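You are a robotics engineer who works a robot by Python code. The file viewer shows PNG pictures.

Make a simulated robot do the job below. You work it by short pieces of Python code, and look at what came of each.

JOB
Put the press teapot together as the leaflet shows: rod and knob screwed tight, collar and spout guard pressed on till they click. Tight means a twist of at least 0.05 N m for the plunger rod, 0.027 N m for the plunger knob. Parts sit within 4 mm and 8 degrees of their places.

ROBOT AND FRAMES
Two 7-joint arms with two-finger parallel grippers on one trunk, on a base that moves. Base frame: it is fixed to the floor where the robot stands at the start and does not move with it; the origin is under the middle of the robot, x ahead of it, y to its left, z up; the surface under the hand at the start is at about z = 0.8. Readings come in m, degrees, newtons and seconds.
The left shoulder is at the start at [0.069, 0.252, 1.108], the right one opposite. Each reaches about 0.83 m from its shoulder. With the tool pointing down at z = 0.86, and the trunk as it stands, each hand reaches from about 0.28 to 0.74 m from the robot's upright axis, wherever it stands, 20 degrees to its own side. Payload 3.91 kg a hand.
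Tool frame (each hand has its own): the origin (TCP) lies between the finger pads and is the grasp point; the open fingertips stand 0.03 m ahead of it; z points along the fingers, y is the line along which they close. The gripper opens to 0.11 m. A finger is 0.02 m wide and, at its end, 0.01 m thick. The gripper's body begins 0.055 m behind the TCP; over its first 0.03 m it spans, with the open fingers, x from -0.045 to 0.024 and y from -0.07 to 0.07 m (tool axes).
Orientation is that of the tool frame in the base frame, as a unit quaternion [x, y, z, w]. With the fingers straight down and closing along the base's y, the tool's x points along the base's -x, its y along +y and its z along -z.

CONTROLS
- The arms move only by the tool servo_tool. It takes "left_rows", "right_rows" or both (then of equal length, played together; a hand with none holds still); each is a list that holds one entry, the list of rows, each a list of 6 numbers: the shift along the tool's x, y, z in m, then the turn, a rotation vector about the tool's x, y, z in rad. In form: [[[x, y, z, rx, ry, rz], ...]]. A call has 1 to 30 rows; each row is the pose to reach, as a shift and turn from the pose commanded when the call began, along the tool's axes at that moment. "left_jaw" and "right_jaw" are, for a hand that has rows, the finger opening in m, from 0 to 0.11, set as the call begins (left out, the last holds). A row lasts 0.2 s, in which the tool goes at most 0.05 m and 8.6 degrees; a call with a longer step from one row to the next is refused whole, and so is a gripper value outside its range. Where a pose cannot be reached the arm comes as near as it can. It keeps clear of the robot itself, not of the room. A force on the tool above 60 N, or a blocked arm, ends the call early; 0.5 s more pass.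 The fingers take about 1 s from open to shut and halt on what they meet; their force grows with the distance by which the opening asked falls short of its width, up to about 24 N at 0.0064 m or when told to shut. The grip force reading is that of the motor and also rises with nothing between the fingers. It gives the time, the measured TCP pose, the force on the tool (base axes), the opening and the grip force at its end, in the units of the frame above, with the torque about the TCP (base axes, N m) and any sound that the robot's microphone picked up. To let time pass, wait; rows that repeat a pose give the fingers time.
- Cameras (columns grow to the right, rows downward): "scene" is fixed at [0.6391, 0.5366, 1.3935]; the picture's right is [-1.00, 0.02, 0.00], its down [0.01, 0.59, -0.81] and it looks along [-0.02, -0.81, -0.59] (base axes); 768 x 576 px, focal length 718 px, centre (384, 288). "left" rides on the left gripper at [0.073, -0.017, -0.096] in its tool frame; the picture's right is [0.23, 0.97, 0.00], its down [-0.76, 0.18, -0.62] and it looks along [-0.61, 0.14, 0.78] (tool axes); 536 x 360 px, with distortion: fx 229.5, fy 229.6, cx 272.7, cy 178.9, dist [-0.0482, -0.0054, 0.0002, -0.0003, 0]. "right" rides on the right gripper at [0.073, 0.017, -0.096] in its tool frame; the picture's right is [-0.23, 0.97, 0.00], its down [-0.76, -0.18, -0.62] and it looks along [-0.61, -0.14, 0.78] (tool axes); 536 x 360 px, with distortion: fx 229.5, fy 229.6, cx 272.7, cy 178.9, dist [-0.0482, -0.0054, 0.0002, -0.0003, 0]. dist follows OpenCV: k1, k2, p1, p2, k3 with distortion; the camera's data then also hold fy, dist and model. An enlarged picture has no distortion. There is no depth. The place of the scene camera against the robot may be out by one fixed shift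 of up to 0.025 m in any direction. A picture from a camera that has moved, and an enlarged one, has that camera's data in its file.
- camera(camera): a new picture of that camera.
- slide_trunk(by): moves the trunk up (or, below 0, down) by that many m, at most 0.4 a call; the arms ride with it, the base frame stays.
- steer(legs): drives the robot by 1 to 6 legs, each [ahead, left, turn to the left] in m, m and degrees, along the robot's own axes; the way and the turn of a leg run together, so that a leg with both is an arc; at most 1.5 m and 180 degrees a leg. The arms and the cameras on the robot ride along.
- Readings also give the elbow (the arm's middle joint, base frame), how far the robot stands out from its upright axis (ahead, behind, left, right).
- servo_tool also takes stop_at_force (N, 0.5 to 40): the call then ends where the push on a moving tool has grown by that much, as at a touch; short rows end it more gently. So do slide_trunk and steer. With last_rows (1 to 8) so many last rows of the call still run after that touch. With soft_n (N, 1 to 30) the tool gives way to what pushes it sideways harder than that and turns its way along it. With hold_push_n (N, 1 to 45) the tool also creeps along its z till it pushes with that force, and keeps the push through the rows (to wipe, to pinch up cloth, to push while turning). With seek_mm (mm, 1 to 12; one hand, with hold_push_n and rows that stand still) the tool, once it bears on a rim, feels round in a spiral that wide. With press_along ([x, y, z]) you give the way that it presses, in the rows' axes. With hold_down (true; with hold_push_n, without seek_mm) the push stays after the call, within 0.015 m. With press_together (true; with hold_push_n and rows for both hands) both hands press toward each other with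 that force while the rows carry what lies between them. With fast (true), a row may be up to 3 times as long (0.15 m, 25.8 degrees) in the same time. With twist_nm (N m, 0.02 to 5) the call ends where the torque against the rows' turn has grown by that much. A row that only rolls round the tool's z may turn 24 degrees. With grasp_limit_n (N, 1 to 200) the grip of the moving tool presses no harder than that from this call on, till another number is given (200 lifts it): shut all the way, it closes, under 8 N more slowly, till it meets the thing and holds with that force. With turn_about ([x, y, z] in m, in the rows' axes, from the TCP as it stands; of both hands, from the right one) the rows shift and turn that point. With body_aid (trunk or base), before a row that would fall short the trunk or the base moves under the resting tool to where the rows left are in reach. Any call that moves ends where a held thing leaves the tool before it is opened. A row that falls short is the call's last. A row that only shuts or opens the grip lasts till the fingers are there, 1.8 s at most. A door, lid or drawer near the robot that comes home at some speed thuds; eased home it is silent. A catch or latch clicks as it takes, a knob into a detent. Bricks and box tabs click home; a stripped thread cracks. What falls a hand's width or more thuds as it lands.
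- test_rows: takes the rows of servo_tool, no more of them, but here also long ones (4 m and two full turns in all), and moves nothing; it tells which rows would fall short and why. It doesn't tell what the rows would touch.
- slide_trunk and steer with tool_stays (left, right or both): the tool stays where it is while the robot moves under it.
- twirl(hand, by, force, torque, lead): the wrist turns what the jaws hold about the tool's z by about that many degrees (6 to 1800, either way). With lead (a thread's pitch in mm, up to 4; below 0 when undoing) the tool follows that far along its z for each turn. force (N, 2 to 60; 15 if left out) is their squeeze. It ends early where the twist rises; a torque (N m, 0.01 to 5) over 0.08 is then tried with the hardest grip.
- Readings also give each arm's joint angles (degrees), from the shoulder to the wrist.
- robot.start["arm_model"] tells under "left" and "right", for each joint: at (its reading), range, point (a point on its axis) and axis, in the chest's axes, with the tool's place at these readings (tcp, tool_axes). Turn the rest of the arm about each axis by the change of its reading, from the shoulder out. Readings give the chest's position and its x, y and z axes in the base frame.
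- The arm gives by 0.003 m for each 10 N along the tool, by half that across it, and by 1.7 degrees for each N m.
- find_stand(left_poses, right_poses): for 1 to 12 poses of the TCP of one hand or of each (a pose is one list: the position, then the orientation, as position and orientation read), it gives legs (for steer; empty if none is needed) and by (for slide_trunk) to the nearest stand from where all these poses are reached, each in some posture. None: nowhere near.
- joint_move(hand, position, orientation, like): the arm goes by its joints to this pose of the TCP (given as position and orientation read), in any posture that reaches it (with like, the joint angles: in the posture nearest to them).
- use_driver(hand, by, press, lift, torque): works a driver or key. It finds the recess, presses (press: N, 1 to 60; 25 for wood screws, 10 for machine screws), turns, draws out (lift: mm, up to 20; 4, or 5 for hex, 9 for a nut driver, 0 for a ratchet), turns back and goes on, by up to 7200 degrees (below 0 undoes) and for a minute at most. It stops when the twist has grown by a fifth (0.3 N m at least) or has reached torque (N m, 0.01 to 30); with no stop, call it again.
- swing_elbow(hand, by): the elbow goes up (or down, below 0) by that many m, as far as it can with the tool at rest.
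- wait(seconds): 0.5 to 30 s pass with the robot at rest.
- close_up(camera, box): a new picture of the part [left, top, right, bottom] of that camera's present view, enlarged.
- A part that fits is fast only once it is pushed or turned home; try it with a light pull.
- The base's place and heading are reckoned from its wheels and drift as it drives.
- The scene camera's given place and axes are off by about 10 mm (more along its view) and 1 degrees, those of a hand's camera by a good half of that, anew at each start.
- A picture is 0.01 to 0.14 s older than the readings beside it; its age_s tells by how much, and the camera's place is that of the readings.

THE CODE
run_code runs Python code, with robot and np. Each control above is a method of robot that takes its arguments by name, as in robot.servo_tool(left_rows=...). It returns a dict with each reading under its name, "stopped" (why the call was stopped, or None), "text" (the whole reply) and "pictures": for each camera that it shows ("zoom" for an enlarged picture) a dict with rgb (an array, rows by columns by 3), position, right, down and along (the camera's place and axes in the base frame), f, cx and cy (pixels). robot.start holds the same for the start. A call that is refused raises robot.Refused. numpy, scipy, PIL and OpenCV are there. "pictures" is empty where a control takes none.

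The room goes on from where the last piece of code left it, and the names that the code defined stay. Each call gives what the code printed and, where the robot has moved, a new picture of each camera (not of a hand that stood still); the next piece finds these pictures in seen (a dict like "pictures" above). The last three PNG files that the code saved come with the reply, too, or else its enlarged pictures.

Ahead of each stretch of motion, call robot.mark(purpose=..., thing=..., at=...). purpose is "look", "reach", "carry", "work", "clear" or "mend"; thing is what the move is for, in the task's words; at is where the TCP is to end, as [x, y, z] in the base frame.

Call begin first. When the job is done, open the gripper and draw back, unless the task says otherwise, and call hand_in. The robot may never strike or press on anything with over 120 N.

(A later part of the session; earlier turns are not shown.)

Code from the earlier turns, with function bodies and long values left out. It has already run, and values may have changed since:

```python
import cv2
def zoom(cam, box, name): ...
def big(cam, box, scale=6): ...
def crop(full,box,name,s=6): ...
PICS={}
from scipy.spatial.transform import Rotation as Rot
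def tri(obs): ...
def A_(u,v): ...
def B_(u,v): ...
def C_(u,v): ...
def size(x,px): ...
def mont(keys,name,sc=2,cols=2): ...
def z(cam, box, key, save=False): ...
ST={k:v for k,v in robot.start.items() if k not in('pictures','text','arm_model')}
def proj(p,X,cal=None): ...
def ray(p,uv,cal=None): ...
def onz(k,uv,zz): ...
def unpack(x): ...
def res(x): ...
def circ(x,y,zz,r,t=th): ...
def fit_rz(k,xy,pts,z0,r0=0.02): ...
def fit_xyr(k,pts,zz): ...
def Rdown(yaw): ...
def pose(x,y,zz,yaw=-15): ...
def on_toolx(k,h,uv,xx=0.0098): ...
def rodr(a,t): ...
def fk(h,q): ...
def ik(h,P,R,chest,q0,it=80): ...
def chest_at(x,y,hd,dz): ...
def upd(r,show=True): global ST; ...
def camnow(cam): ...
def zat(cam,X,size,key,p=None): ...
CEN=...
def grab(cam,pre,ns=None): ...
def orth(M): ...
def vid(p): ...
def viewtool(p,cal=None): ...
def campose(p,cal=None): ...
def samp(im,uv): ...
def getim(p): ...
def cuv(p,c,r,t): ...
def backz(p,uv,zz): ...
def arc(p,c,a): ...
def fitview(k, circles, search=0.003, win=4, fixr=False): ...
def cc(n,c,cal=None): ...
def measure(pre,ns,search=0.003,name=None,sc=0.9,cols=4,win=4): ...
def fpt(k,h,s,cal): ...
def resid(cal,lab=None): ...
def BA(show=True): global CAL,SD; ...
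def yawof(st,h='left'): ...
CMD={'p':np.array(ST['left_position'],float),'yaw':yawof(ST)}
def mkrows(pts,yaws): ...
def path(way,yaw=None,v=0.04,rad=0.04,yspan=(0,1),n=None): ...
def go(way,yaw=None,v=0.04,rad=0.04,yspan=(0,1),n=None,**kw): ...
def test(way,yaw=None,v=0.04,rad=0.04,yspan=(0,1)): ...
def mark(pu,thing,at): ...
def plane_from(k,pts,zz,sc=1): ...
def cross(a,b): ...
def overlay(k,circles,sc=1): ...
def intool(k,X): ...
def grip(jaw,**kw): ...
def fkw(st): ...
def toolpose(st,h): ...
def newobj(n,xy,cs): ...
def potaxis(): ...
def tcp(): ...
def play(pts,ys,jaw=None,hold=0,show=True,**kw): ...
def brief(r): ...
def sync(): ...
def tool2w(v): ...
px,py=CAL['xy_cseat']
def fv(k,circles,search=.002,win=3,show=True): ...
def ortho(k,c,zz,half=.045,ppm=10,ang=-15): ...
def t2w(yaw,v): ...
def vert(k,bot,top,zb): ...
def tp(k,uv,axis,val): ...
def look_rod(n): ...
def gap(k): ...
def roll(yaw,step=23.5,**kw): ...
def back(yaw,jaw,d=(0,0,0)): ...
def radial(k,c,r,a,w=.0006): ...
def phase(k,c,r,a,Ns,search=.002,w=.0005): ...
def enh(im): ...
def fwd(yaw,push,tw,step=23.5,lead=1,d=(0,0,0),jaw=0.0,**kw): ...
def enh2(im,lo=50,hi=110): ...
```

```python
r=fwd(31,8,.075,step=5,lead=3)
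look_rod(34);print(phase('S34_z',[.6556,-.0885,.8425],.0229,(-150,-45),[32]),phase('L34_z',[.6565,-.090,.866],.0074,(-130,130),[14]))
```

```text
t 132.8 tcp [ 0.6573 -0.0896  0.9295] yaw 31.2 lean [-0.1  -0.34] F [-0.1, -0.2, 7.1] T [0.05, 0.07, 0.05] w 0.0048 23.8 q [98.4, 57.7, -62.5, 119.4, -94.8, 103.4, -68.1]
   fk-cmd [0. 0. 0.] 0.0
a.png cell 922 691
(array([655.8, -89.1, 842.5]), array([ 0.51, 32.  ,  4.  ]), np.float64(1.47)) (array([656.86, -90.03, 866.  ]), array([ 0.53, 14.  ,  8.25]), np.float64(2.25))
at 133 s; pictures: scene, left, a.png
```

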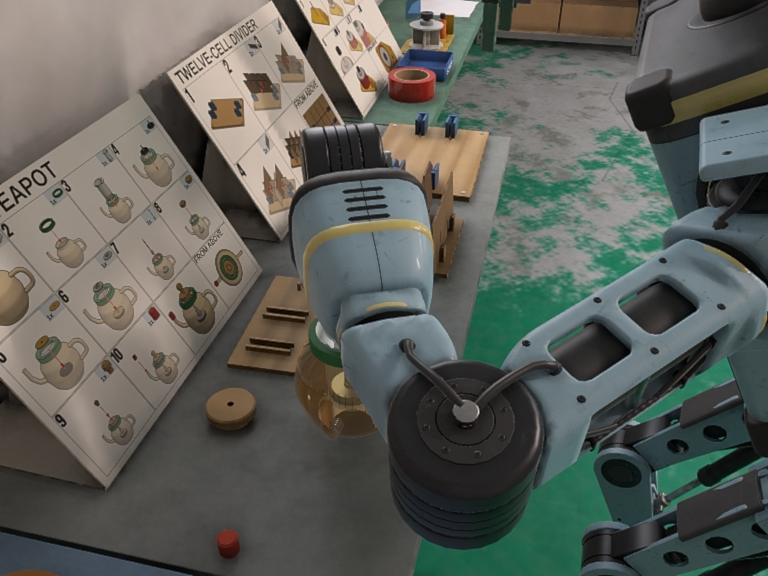

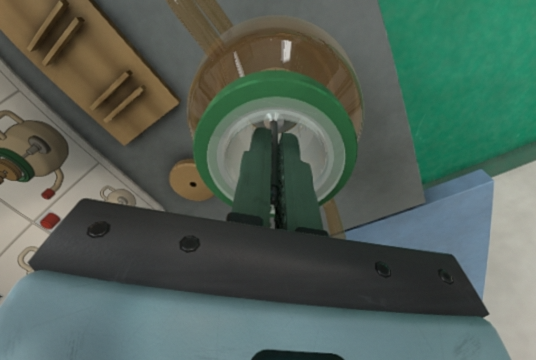

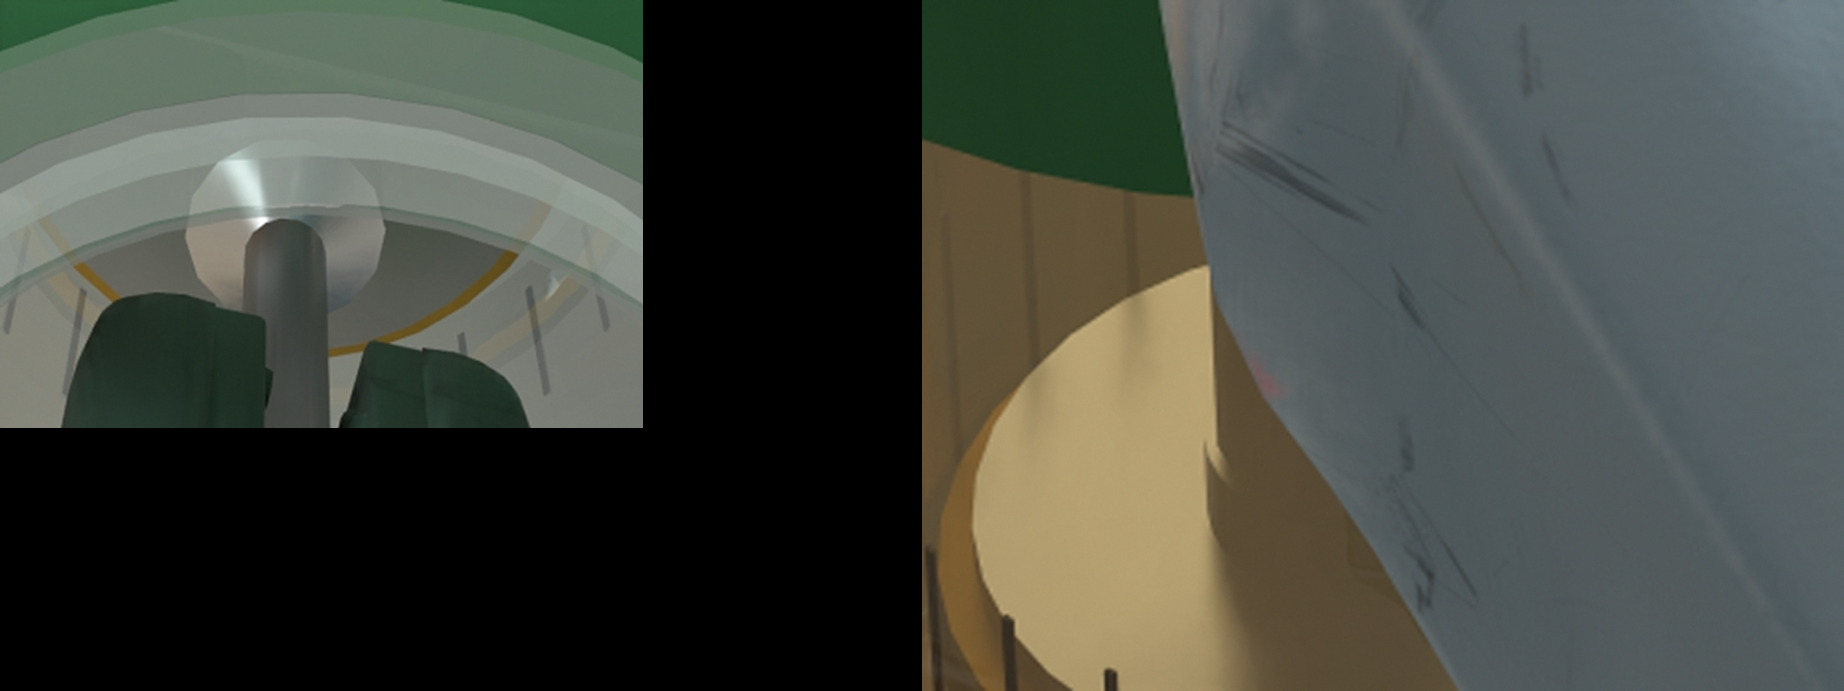

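```python
for i in range(3):
    r=upd(robot.wait(seconds=0.5),False);print(ST['time'],ST['left_force'],ST['left_ft_torque'])
print(r['text'])
```

```text
133.4 [0.1, 0.2, 5.6] [0.08, 0.05, 0.04]
133.9 [-0.4, 0.7, 6.4] [0.05, 0.08, 0.04]
134.4 [0.0, 0.2, 6.1] [0.07, 0.07, 0.0]
time: 134.4
left_position: [0.6563, -0.0889, 0.9282]
left_orientation: [-0.268, 0.963, -0.002, -0.001]
left_force: [0.0, 0.2, 6.1]
left_mean force: [-0.41, 0.76, 6.4]
left_ft_torque: [0.07, 0.07, 0.0]
left_gripper_width: 0.0048
left_gripper_force: 24.6
left_joint angles: [98.4, 57.6, -62.6, 119.4, -94.9, 103.4, -68.3]
left_elbow: [0.5834, 0.2032, 1.0497]
right_position: [0.4128, -0.66, 1.0906]
right_orientation: [0.192, 0.981, 0.0, 0.0]
right_force: [0.5, -0.4, 0.3]
right_mean force: [0.34, 0.05, 0.25]
right_ft_torque: [-0.01, 0.03, 0.02]
right_gripper_width: 0.1101
right_gripper_force: 0.1
right_joint angles: [8.1, 128.1, 32.3, 110.8, 125.0, -82.9, 36.3]
right_elbow: [0.1132, -0.7102, 1.3029]
trunk travel left (down, up): [-0.372, 0.143]
robot x, y, heading: [0.1398, -0.1757, -22.1]
stands out: [0.503, 0.301, 0.594, 0.585]
chest position: [0.1893, -0.1993, 1.117]
chest axes: [[0.8081, -0.3301, -0.4878], [0.3783, 0.9257, 0.0002], [0.4515, -0.1847, 0.873]]
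at 134 s; pictures: scene
```

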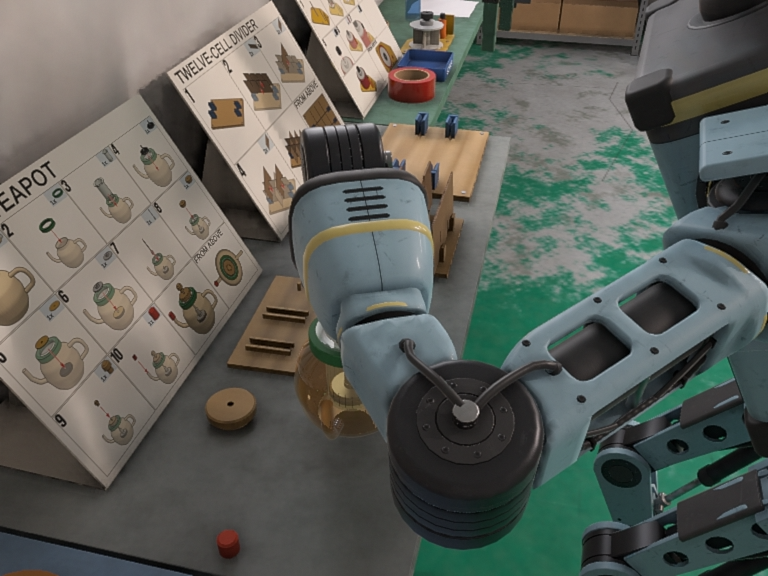

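```python
sync();P=CMD['p'].copy()
mark('clear','plunger rod',[P[0],P[1],.97])
r=play([P+[0,0,.003],P+[0,0,.009],P+[0,0,.022],P+[0,0,.042]],[CMD['yaw']]*4,jaw=.014)
sync();P=CMD['p'].copy()
cl,_=cc('lid','hole');T=cl+[0,0,.0195]
mark('reach','lid',T)
r=go([[P[0],P[1],1.0],[T[0],T[1],1.0],T],40,v=.035,jaw=.074,rad=[.016,.07],yspan=(.1,.6))
print(ST['left_elbow'])
grab('left','L35',['lid']);grab('scene','S35',['bot','cpot']);zat('scene',[.6545,-.0885,.856],.028,'S35_z');zat('scene',[.656,-.089,.945],.028,'S35_top')
VIS=[];o=fv('L35_lid',[(cl,.0041,None),(cl,.027,None)],.003,3);fv('S35_cpot',[(np.array([px,py,.9242]),.0369,None)],.002,2.5);fv('S35_top',[(np.array([.656,-.089,.952]),.00155,None)],.002,2.5);fv('S35_z',[(np.array([.656,-.089,.8425]),.0229,None)],.002,2.5)
mont(VIS,'a.png',1)
```

```text
t 135.6 tcp [ 0.6574 -0.0885  0.9686] yaw 31.0 lean [-0.1  -0.29] F [0.3, 0.1, 0.0] T [-0.02, 0.03, 0.03] w 0.0138 0.2 q [105.9, 57.9, -64.4, 118.8, -89.2, 105.6, -67.3]
   fk-cmd [ 0.23  1.49 -2.36] 0.13
t 138.2 tcp [ 0.7954 -0.0882  0.8354] yaw 40.0 lean [-0.18 -0.37] F [0.3, 0.2, -0.1] T [-0.01, -0.01, 0.02] w 0.0737 0.1 q [101.5, 48.8, -77.1, 84.5, -101.1, 88.1, -83.2]
   fk-cmd [-0.96 -0.83 -2.15] 0.03
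[0.6054, 0.1534, 1.0408]
L35_lid (array([796.69, -87.68, 818.  ]), 'dia 8.13 q 1.00', array([-1.47, -0.35, 17.35]))
L35_lid (array([796.77, -87.6 , 818.  ]), 'dia 53.57 q 0.78', array([-1.58, -0.35, 17.35]))
S35_cpot (array([655.31, -88.73, 924.2 ]), 'dia 73.66 q 0.48', '')
S35_top (array([656.73, -88.78, 952.  ]), 'dia 3.10 q 0.84', '')
S35_z (array([657.68, -87.1 , 842.5 ]), 'dia 45.93 q 0.13', '')
a.png cell 768 576
at 138 s; pictures: scene, left, a.png
```

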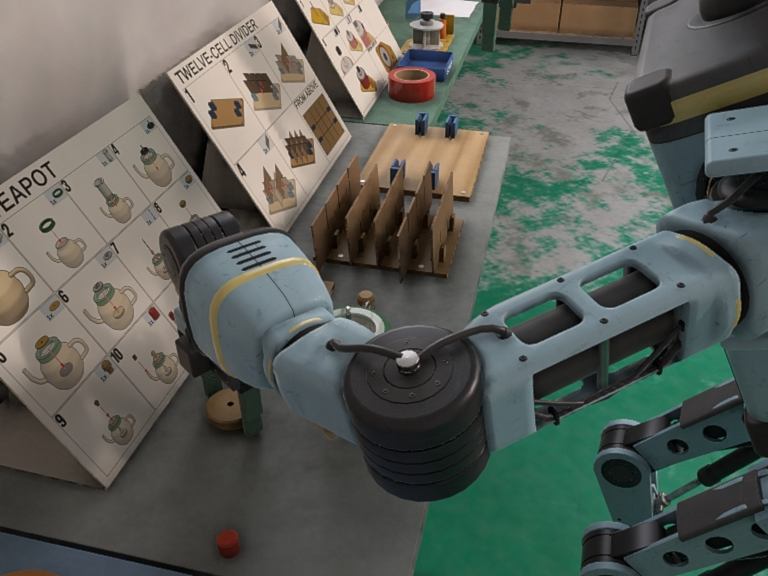

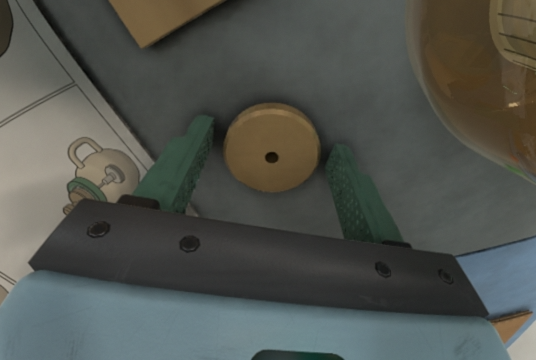

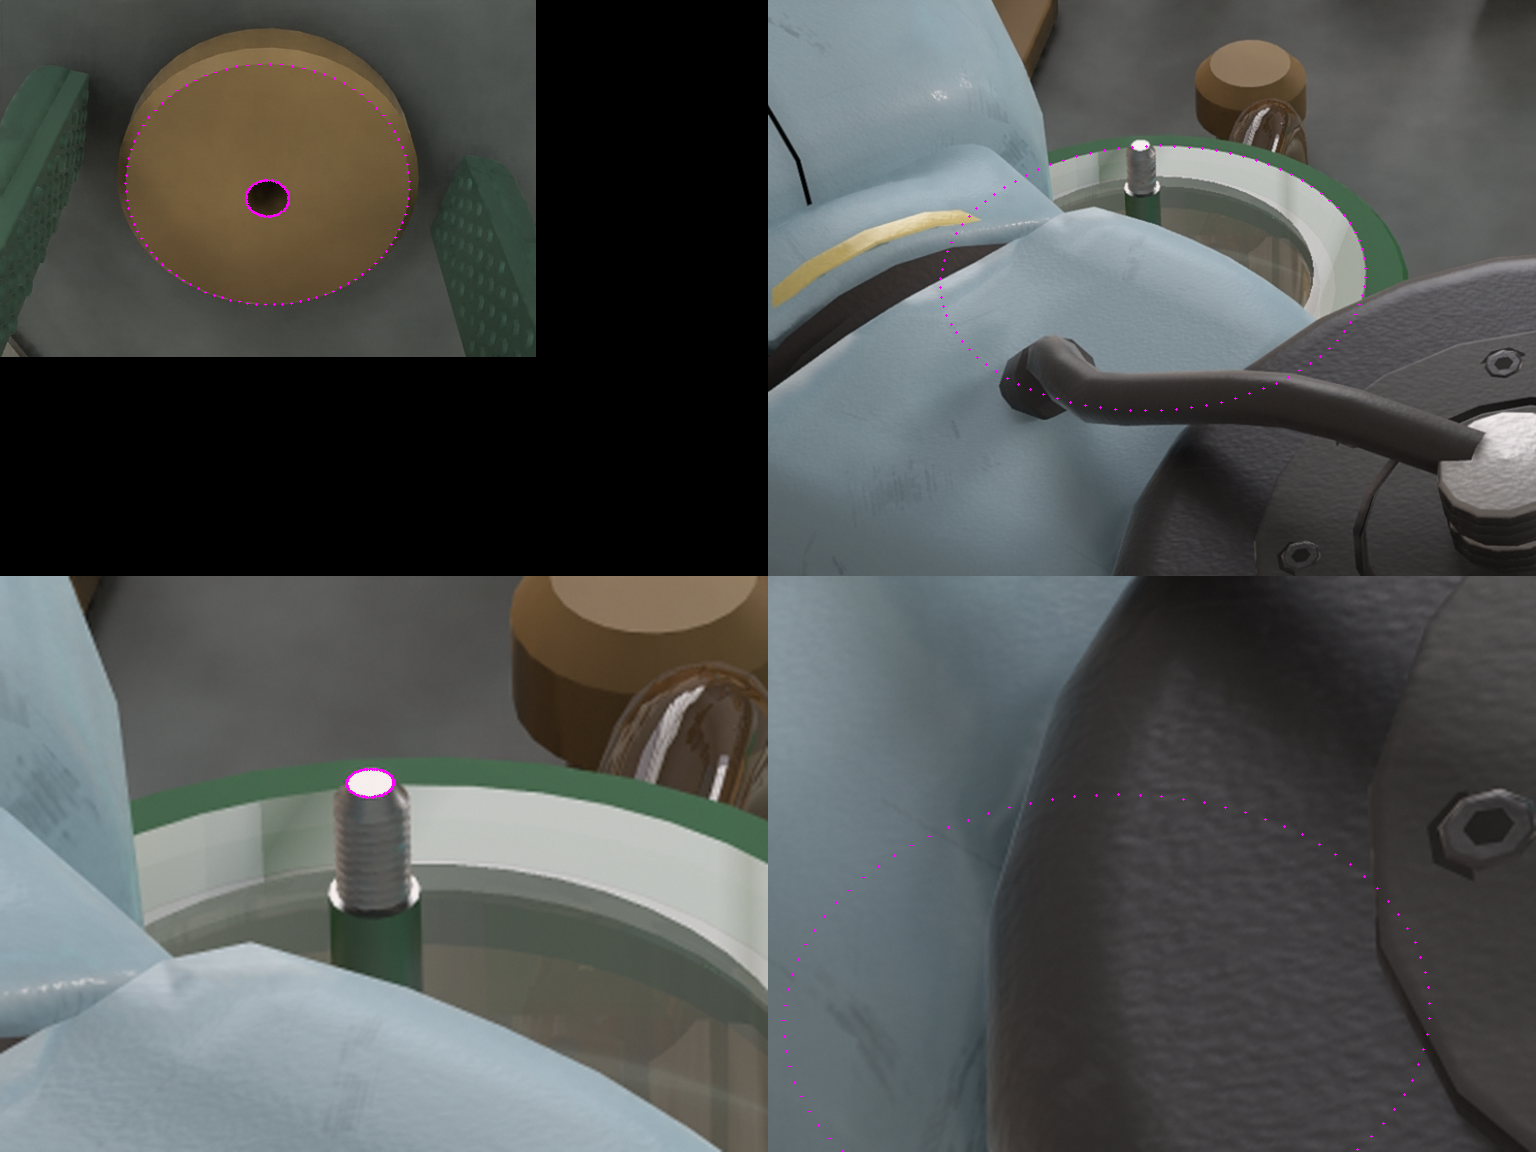

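```python
LEVEL=[False]
def mkrows(pts,yaws):
    R=Rdown(CMD['yaw']).as_matrix();Rm=toolpose(ST,'left')[1]
    w=np.cross(Rm[:,2],[0,0,-1.]);tilt=Rot.from_rotvec(w@R if LEVEL[0] else np.zeros(3));rows=[]
    for p,y in zip(pts,yaws):
        a=-np.radians(y-CMD['yaw']);rv=(tilt*Rot.from_rotvec([0,0,a])).as_rotvec() if LEVEL[0] else [0,0,a]
        rows.append([float(v) for v in np.r_[(np.array(p)-CMD['p'])@R,rv]])
    LEVEL[0]=False;return [rows]
sync();LEVEL[0]=True
r=play([CMD['p']+tool2w([-.0015,-.0003,-.001])],[CMD['yaw']],jaw=0.0,hold=1)
if .052<ST['left_gripper_width']<.06:
    sync();T=np.array([.6565,-.0892,.9985])
    mark('carry','lid',[T[0],T[1],.955])
    P=CMD['p'].copy()
    pts,ys=path([[P[0],P[1],1.018],[T[0],T[1],1.018],T],60,v=.03,rad=[.06,.03],yspan=(.3,.9))
    r=play([P+[0,0,.0015],P+[0,0,.004]]+list(pts),[CMD['yaw']]*2+list(ys));print(ST['left_elbow'])
    CEN['h']=(tcp()-[0,0,.035],.095)
    grab('left','L36',['h','cpot']);grab('scene','S36',['h']);mont(['L36_h','S36_h'],'a.png',1.3)
```

```text
t 139.1 tcp [ 0.7972 -0.0882  0.8373] yaw 39.9 lean [-0.17 -0.  ] F [0.5, -0.3, 0.4] T [0.0, -0.01, 0.0] w 0.0564 24.2 q [101.8, 48.5, -77.1, 84.0, -101.2, 88.6, -83.5]
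   fk-cmd [ 0.49 -0.7   0.95] -0.1
t 142.5 tcp [ 0.6554 -0.0889  0.9983] yaw 60.2 lean [0.22 0.12] F [-1.3, 1.2, -0.3] T [0.0, -0.01, -0.01] w 0.0564 24.0 q [120.8, 59.0, -77.2, 118.0, -82.7, 102.2, -37.7]
   fk-cmd [-1.06  0.3  -0.16] 0.23
[0.5883, 0.2033, 1.1203]
a.png cell 998 749
at 143 s; pictures: scene, left, a.png
```

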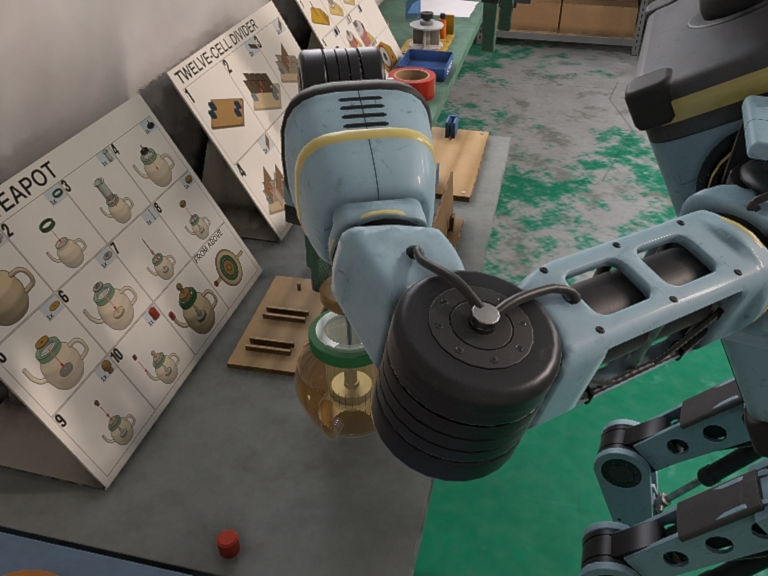

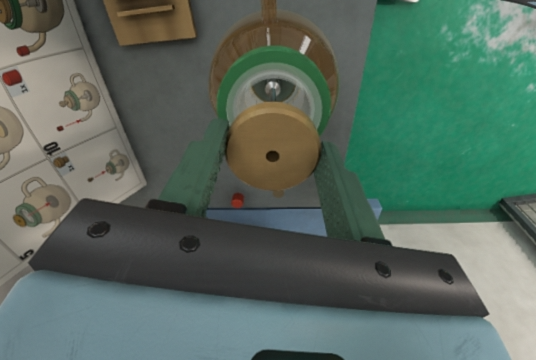

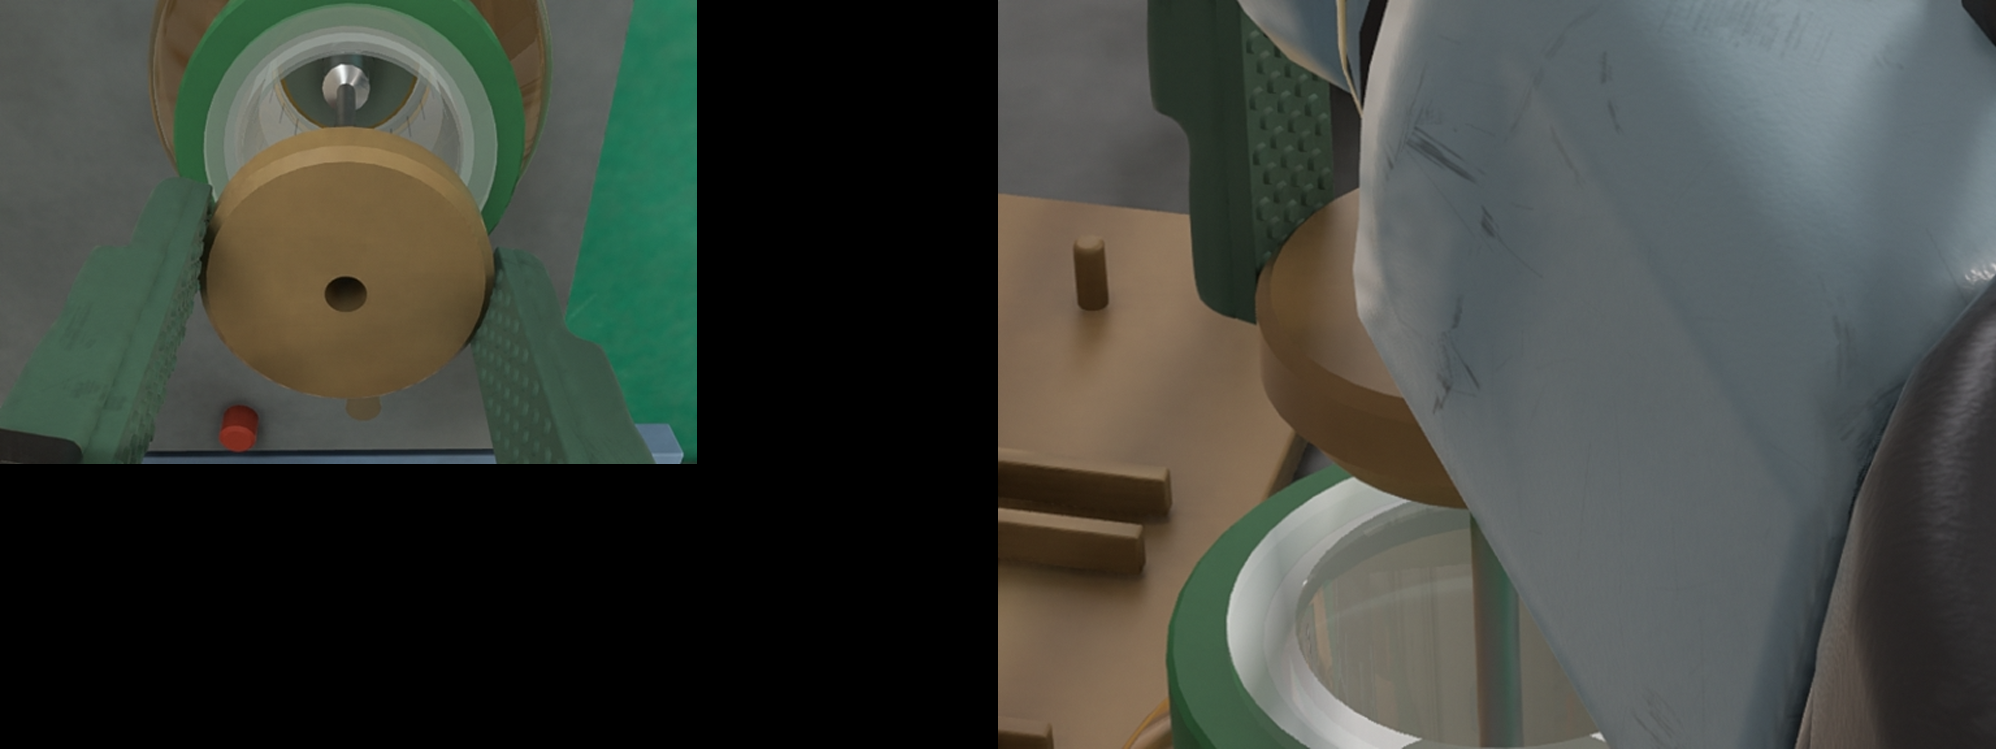

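```python
VIS=[];P=tcp()
ol=fv('L36_h',[(P-[0,0,.019],.0041,None),(P-[0,0,.019],.027,None)],.002,3)
oi=fv('L36_cpot',[(np.array([px,py,.9242]),.0369,(-110,110))],.002,2.5)
zat('left',[.656,-.089,.866],.03,'L36_z');osl=fv('L36_z',[(np.array([.656,-.089,.866]),.0074,(-140,140))],.002,3)
fv('S36_h',[(P-[0,0,.019],.027,(-125,-25))],.002,3)
mont(VIS,'a.png',1)
```

```text
L36_h (array([656.14, -87.4 , 979.34]), 'dia 8.17 q 1.00', array([-1.58,  0.19, 19.01]))
L36_h (array([656.17, -87.39, 979.34]), 'dia 53.86 q 0.85', array([-1.6 ,  0.16, 19.01]))
L36_cpot (array([654.77, -90.19, 924.2 ]), 'dia 73.68 q 0.95', array([ 1.74,  0.11, 74.13]))
L36_z (array([656.41, -90.89, 866.  ]), 'dia 14.75 q 0.82', array([  1.75,  -1.51, 132.34]))
S36_h (array([657.09, -86.71, 979.34]), 'dia 53.00 q 0.86', '')
a.png cell 768 576
at 143 s; pictures: a.png
```

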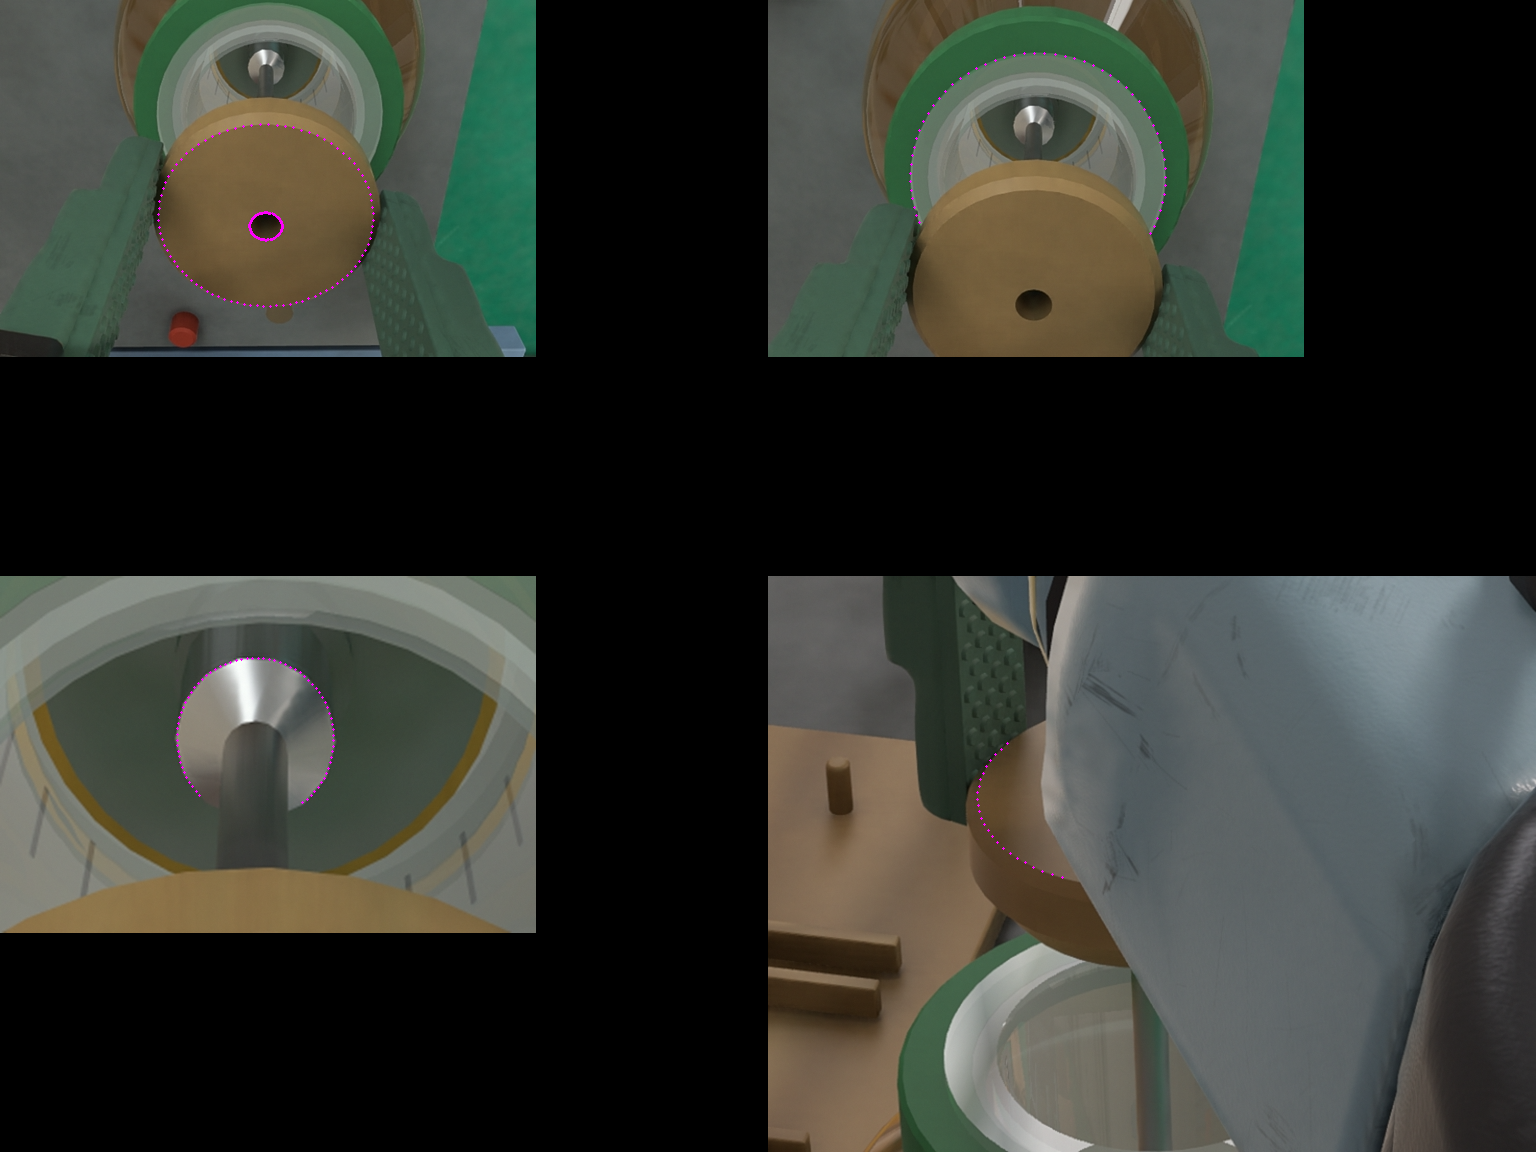

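```python
sync();T=CMD['p']+[-.0003,-.0025,0];z0=T[2]
dz=np.r_[.002,.004,.006,.008,.010,.012,.015,.018,.021,.025,.029,.032,.034,.036,.038,.040,.042,.044,.046,.048,.050]
r=play([[T[0]-.0007*np.clip((q-.018)/.012,0,1),T[1],z0-q] for q in dz],[CMD['yaw']]*len(dz),stop_at_force=3)
print('descent',z0-tcp()[2])
CEN['h']=(tcp()-[0,0,.025],.085)
grab('left','L37',['h']);grab('scene','S37',['h']);mont(['L37_h','S37_h'],'a.png',1.3)
```

```text
t 147.0 tcp [ 0.6543 -0.0917  0.9551] yaw 60.1 lean [0.25 0.22] F [-0.1, 0.1, 0.0] T [0.01, -0.01, 0.0] w 0.0563 23.3 q [115.8, 59.4, -79.1, 119.5, -87.8, 98.0, -37.6]
   | stopped in row 20 (left hand): the force on the tool changed by as much as was asked; the commanded pose now lies on the row's line, as far along as the tool got
   fk-cmd [0. 0. 0.] 0.0
descent 0.04325233502901871
a.png cell 998 749
at 147 s; pictures: scene, left, a.png
```

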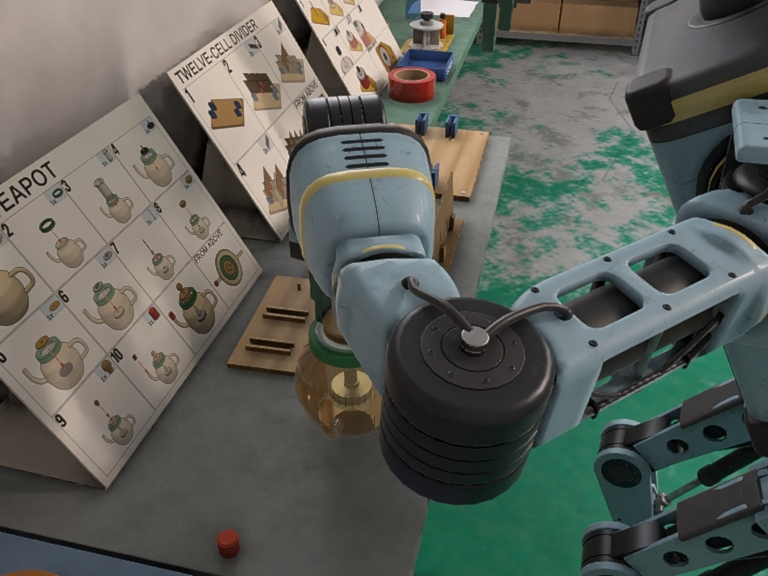

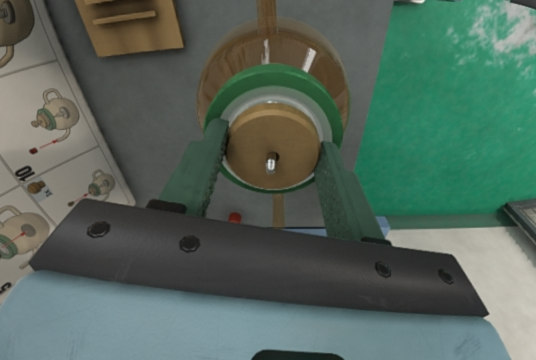

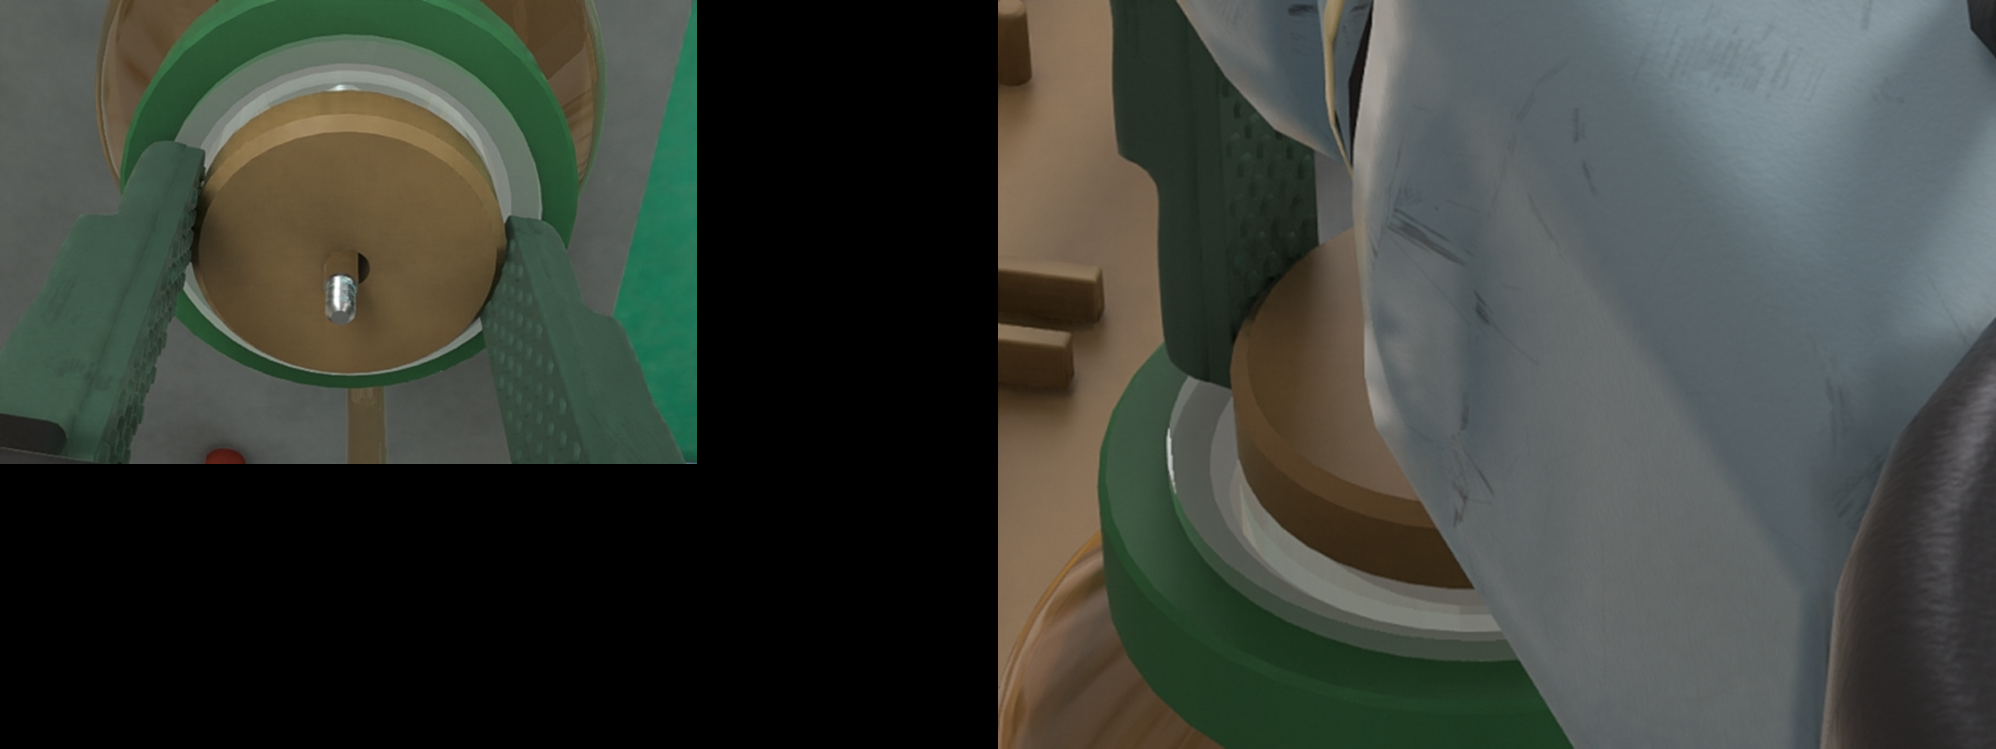

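```python
mark('clear','lid',CMD['p'])
r=grip(.068,show=False)
r=upd(robot.swing_elbow(hand='left',by=0.08),False);brief(r);print(ST['left_elbow']);sync()
CEN['h']=([.656,-.089,.934],.085);CEN['tip']=([.656,-.089,.947],.026)
grab('left','L38',['h','tip']);grab('scene','S38',['h','tip']);mont(['L38_h','S38_h'],'a.png',1.3)
```

```text
t 149.0 tcp [ 0.656 -0.091  0.956] yaw 60.2 lean [0.24 0.17] F [-0.4, 0.2, -0.4] T [-0.02, 0.02, 0.03] w 0.0683 0.0 q [143.2, 58.0, -112.0, 119.5, -80.0, 82.9, -39.1]
[0.5768, 0.2049, 1.1806]
a.png cell 998 749
at 149 s; pictures: scene, left, a.png
```

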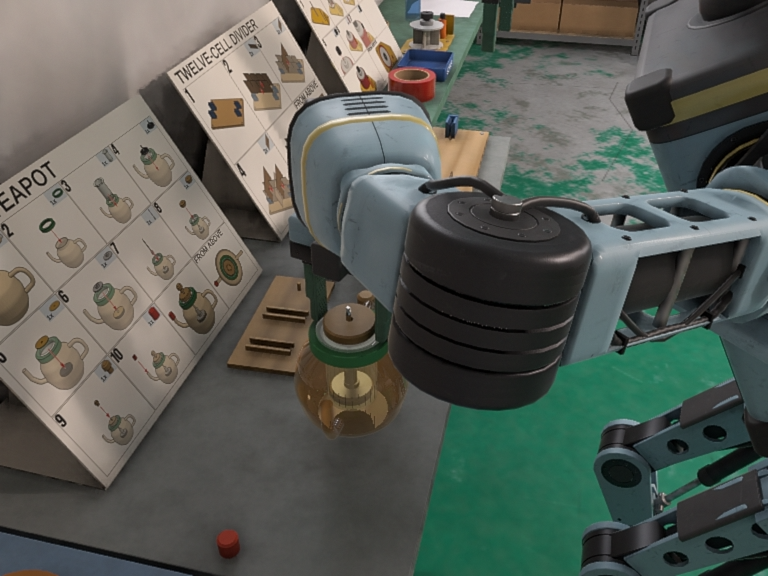

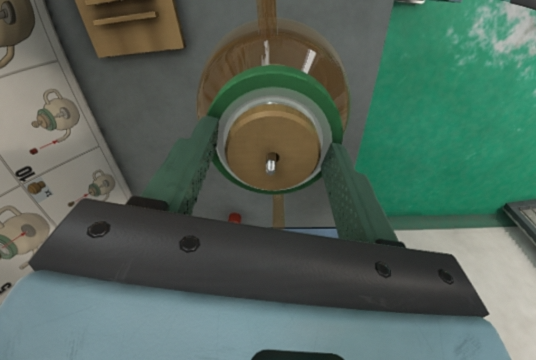

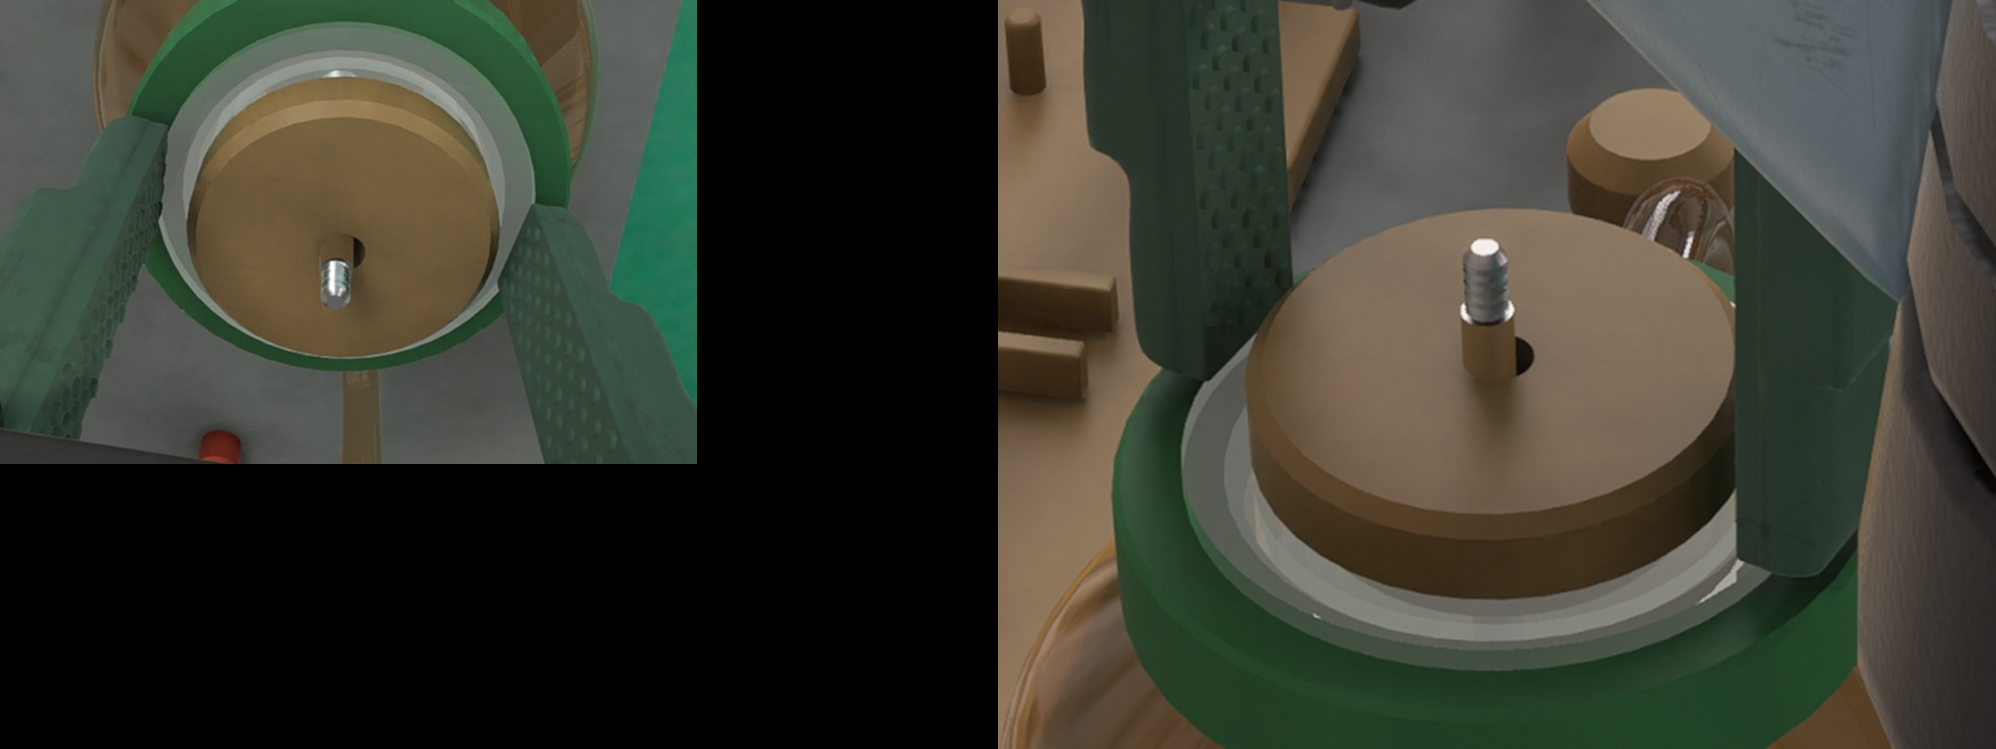

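```python
VIS=[]
fv('L38_h',[(np.array([.656,-.089,.9365]),.027,None)],.002,3);fv('S38_h',[(np.array([.656,-.089,.9365]),.027,None)],.002,3);fv('S38_h',[(np.array([.656,-.089,.9242]),.0369,(-100,50))],.002,3)
fv('S38_tip',[(np.array([.6567,-.089,.952]),.00155,None)],.002,3)
ck,_=cc('knob','top');T=ck+[-.0002,-.0003,.012];P=CMD['p'].copy();print(ck)
mark('reach','plunger knob',T)
r=go([[P[0],P[1],1.005],[T[0],T[1],1.0],T],100,v=.035,rad=[.018,.07],yspan=(.15,.65),jaw=.068)
print(ST['left_elbow'])
grab('left','L39',['knob']);o=fv('L39_knob',[(ck,.009,None)],.003,3);mont(VIS[-1:],'a.png',1.5)
```

```text
L38_h (array([657.16, -87.7 , 936.5 ]), 'dia 54.09 q 0.58', array([-3.39,  0.65, 19.49]))
S38_h (array([655.18, -89.83, 936.5 ]), 'dia 54.12 q 0.33', '')
S38_h (array([655.4 , -88.68, 924.2 ]), 'dia 73.85 q 0.92', '')
S38_tip (array([656.69, -88.86, 952.  ]), 'dia 3.08 q 0.93', '')
[ 0.6366 -0.2874  0.8252]
t 152.2 tcp [ 0.6357 -0.2872  0.8349] yaw 99.9 lean [0.12 0.34] F [0.0, -0.3, 0.2] T [-0.01, -0.01, -0.01] w 0.0683 0.1 q [128.9, 20.7, -117.3, 97.2, -83.3, 65.8, 15.0]
   fk-cmd [-0.69  0.53 -2.3 ] -0.08
[0.6308, -0.0062, 1.15]
L39_knob (array([ 636.69, -286.79,  825.24]), 'dia 17.80 q 0.79', array([-0.2 , -1.01,  9.7 ]))
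a.png cell 804 536
at 152 s; pictures: scene, left, a.png
```

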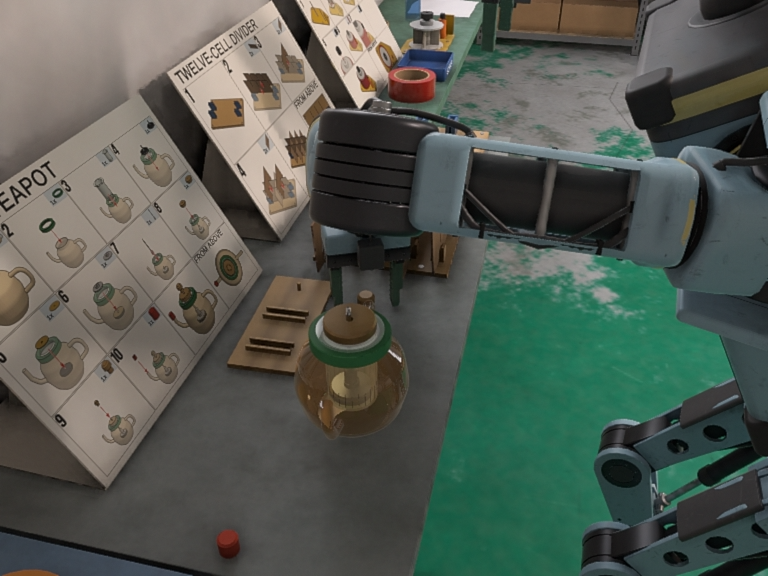

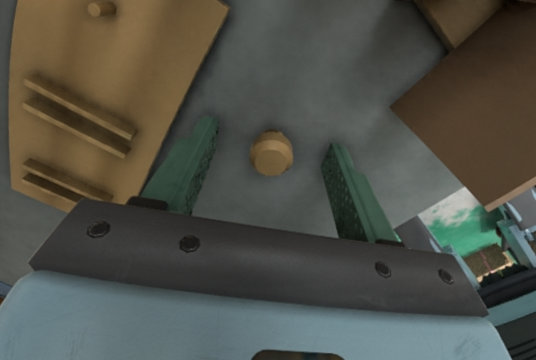

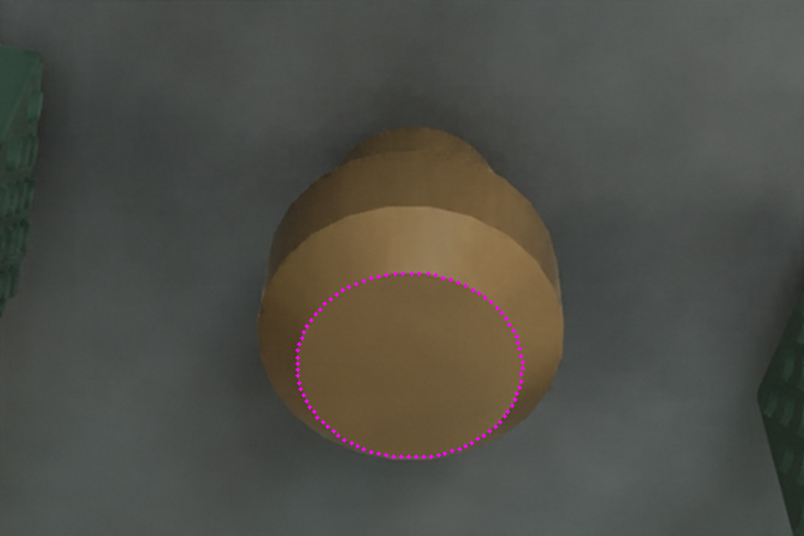

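```python
sync();LEVEL[0]=True
r=play([CMD['p']+tool2w([-.0005,-.001,0])],[CMD['yaw']],jaw=0.0,hold=2)
if .02<ST['left_gripper_width']<.027:
    sync();T=np.array([.6567,-.0892,.996])
    mark('carry','plunger knob',[T[0],T[1],.983])
    P=CMD['p'].copy()
    pts,ys=path([[P[0],P[1],1.016],[T[0],T[1],1.016],T],222,v=.03,rad=[.06,.03],yspan=(.15,.97))
    r=play([P+[0,0,.0015],P+[0,0,.004]]+list(pts),[CMD['yaw']]*2+list(ys));print(ST['left_elbow'])
    CEN['h']=(tcp()-[0,0,.028],.045)
    grab('left','L40',['h','cpot']);grab('scene','S40',['h']);mont(['L40_h','S40_h'],'a.png',1.3)
```

```text
t 153.4 tcp [ 0.6366 -0.2863  0.8355] yaw 100.0 lean [ 0.09 -0.  ] F [-0.4, -0.2, -0.3] T [0.0, -0.02, 0.01] w 0.0235 24.1 q [128.9, 21.1, -117.2, 97.4, -83.4, 65.6, 14.9]
   fk-cmd [-0.02  0.24  0.58] 0.06
t 158.3 tcp [ 0.6552 -0.0887  0.9949] yaw -138.4 lean [ 0.03 -0.24] F [0.1, -0.6, 1.4] T [-0.05, 0.0, 0.03] w 0.0234 24.3 q [148.6, 57.9, -111.7, 118.1, -74.8, 86.0, 120.6]
   fk-cmd [-1.48  0.53 -1.15] -0.38
[0.5695, 0.2088, 1.1967]
a.png cell 998 749
at 158 s; pictures: scene, left, a.png
```

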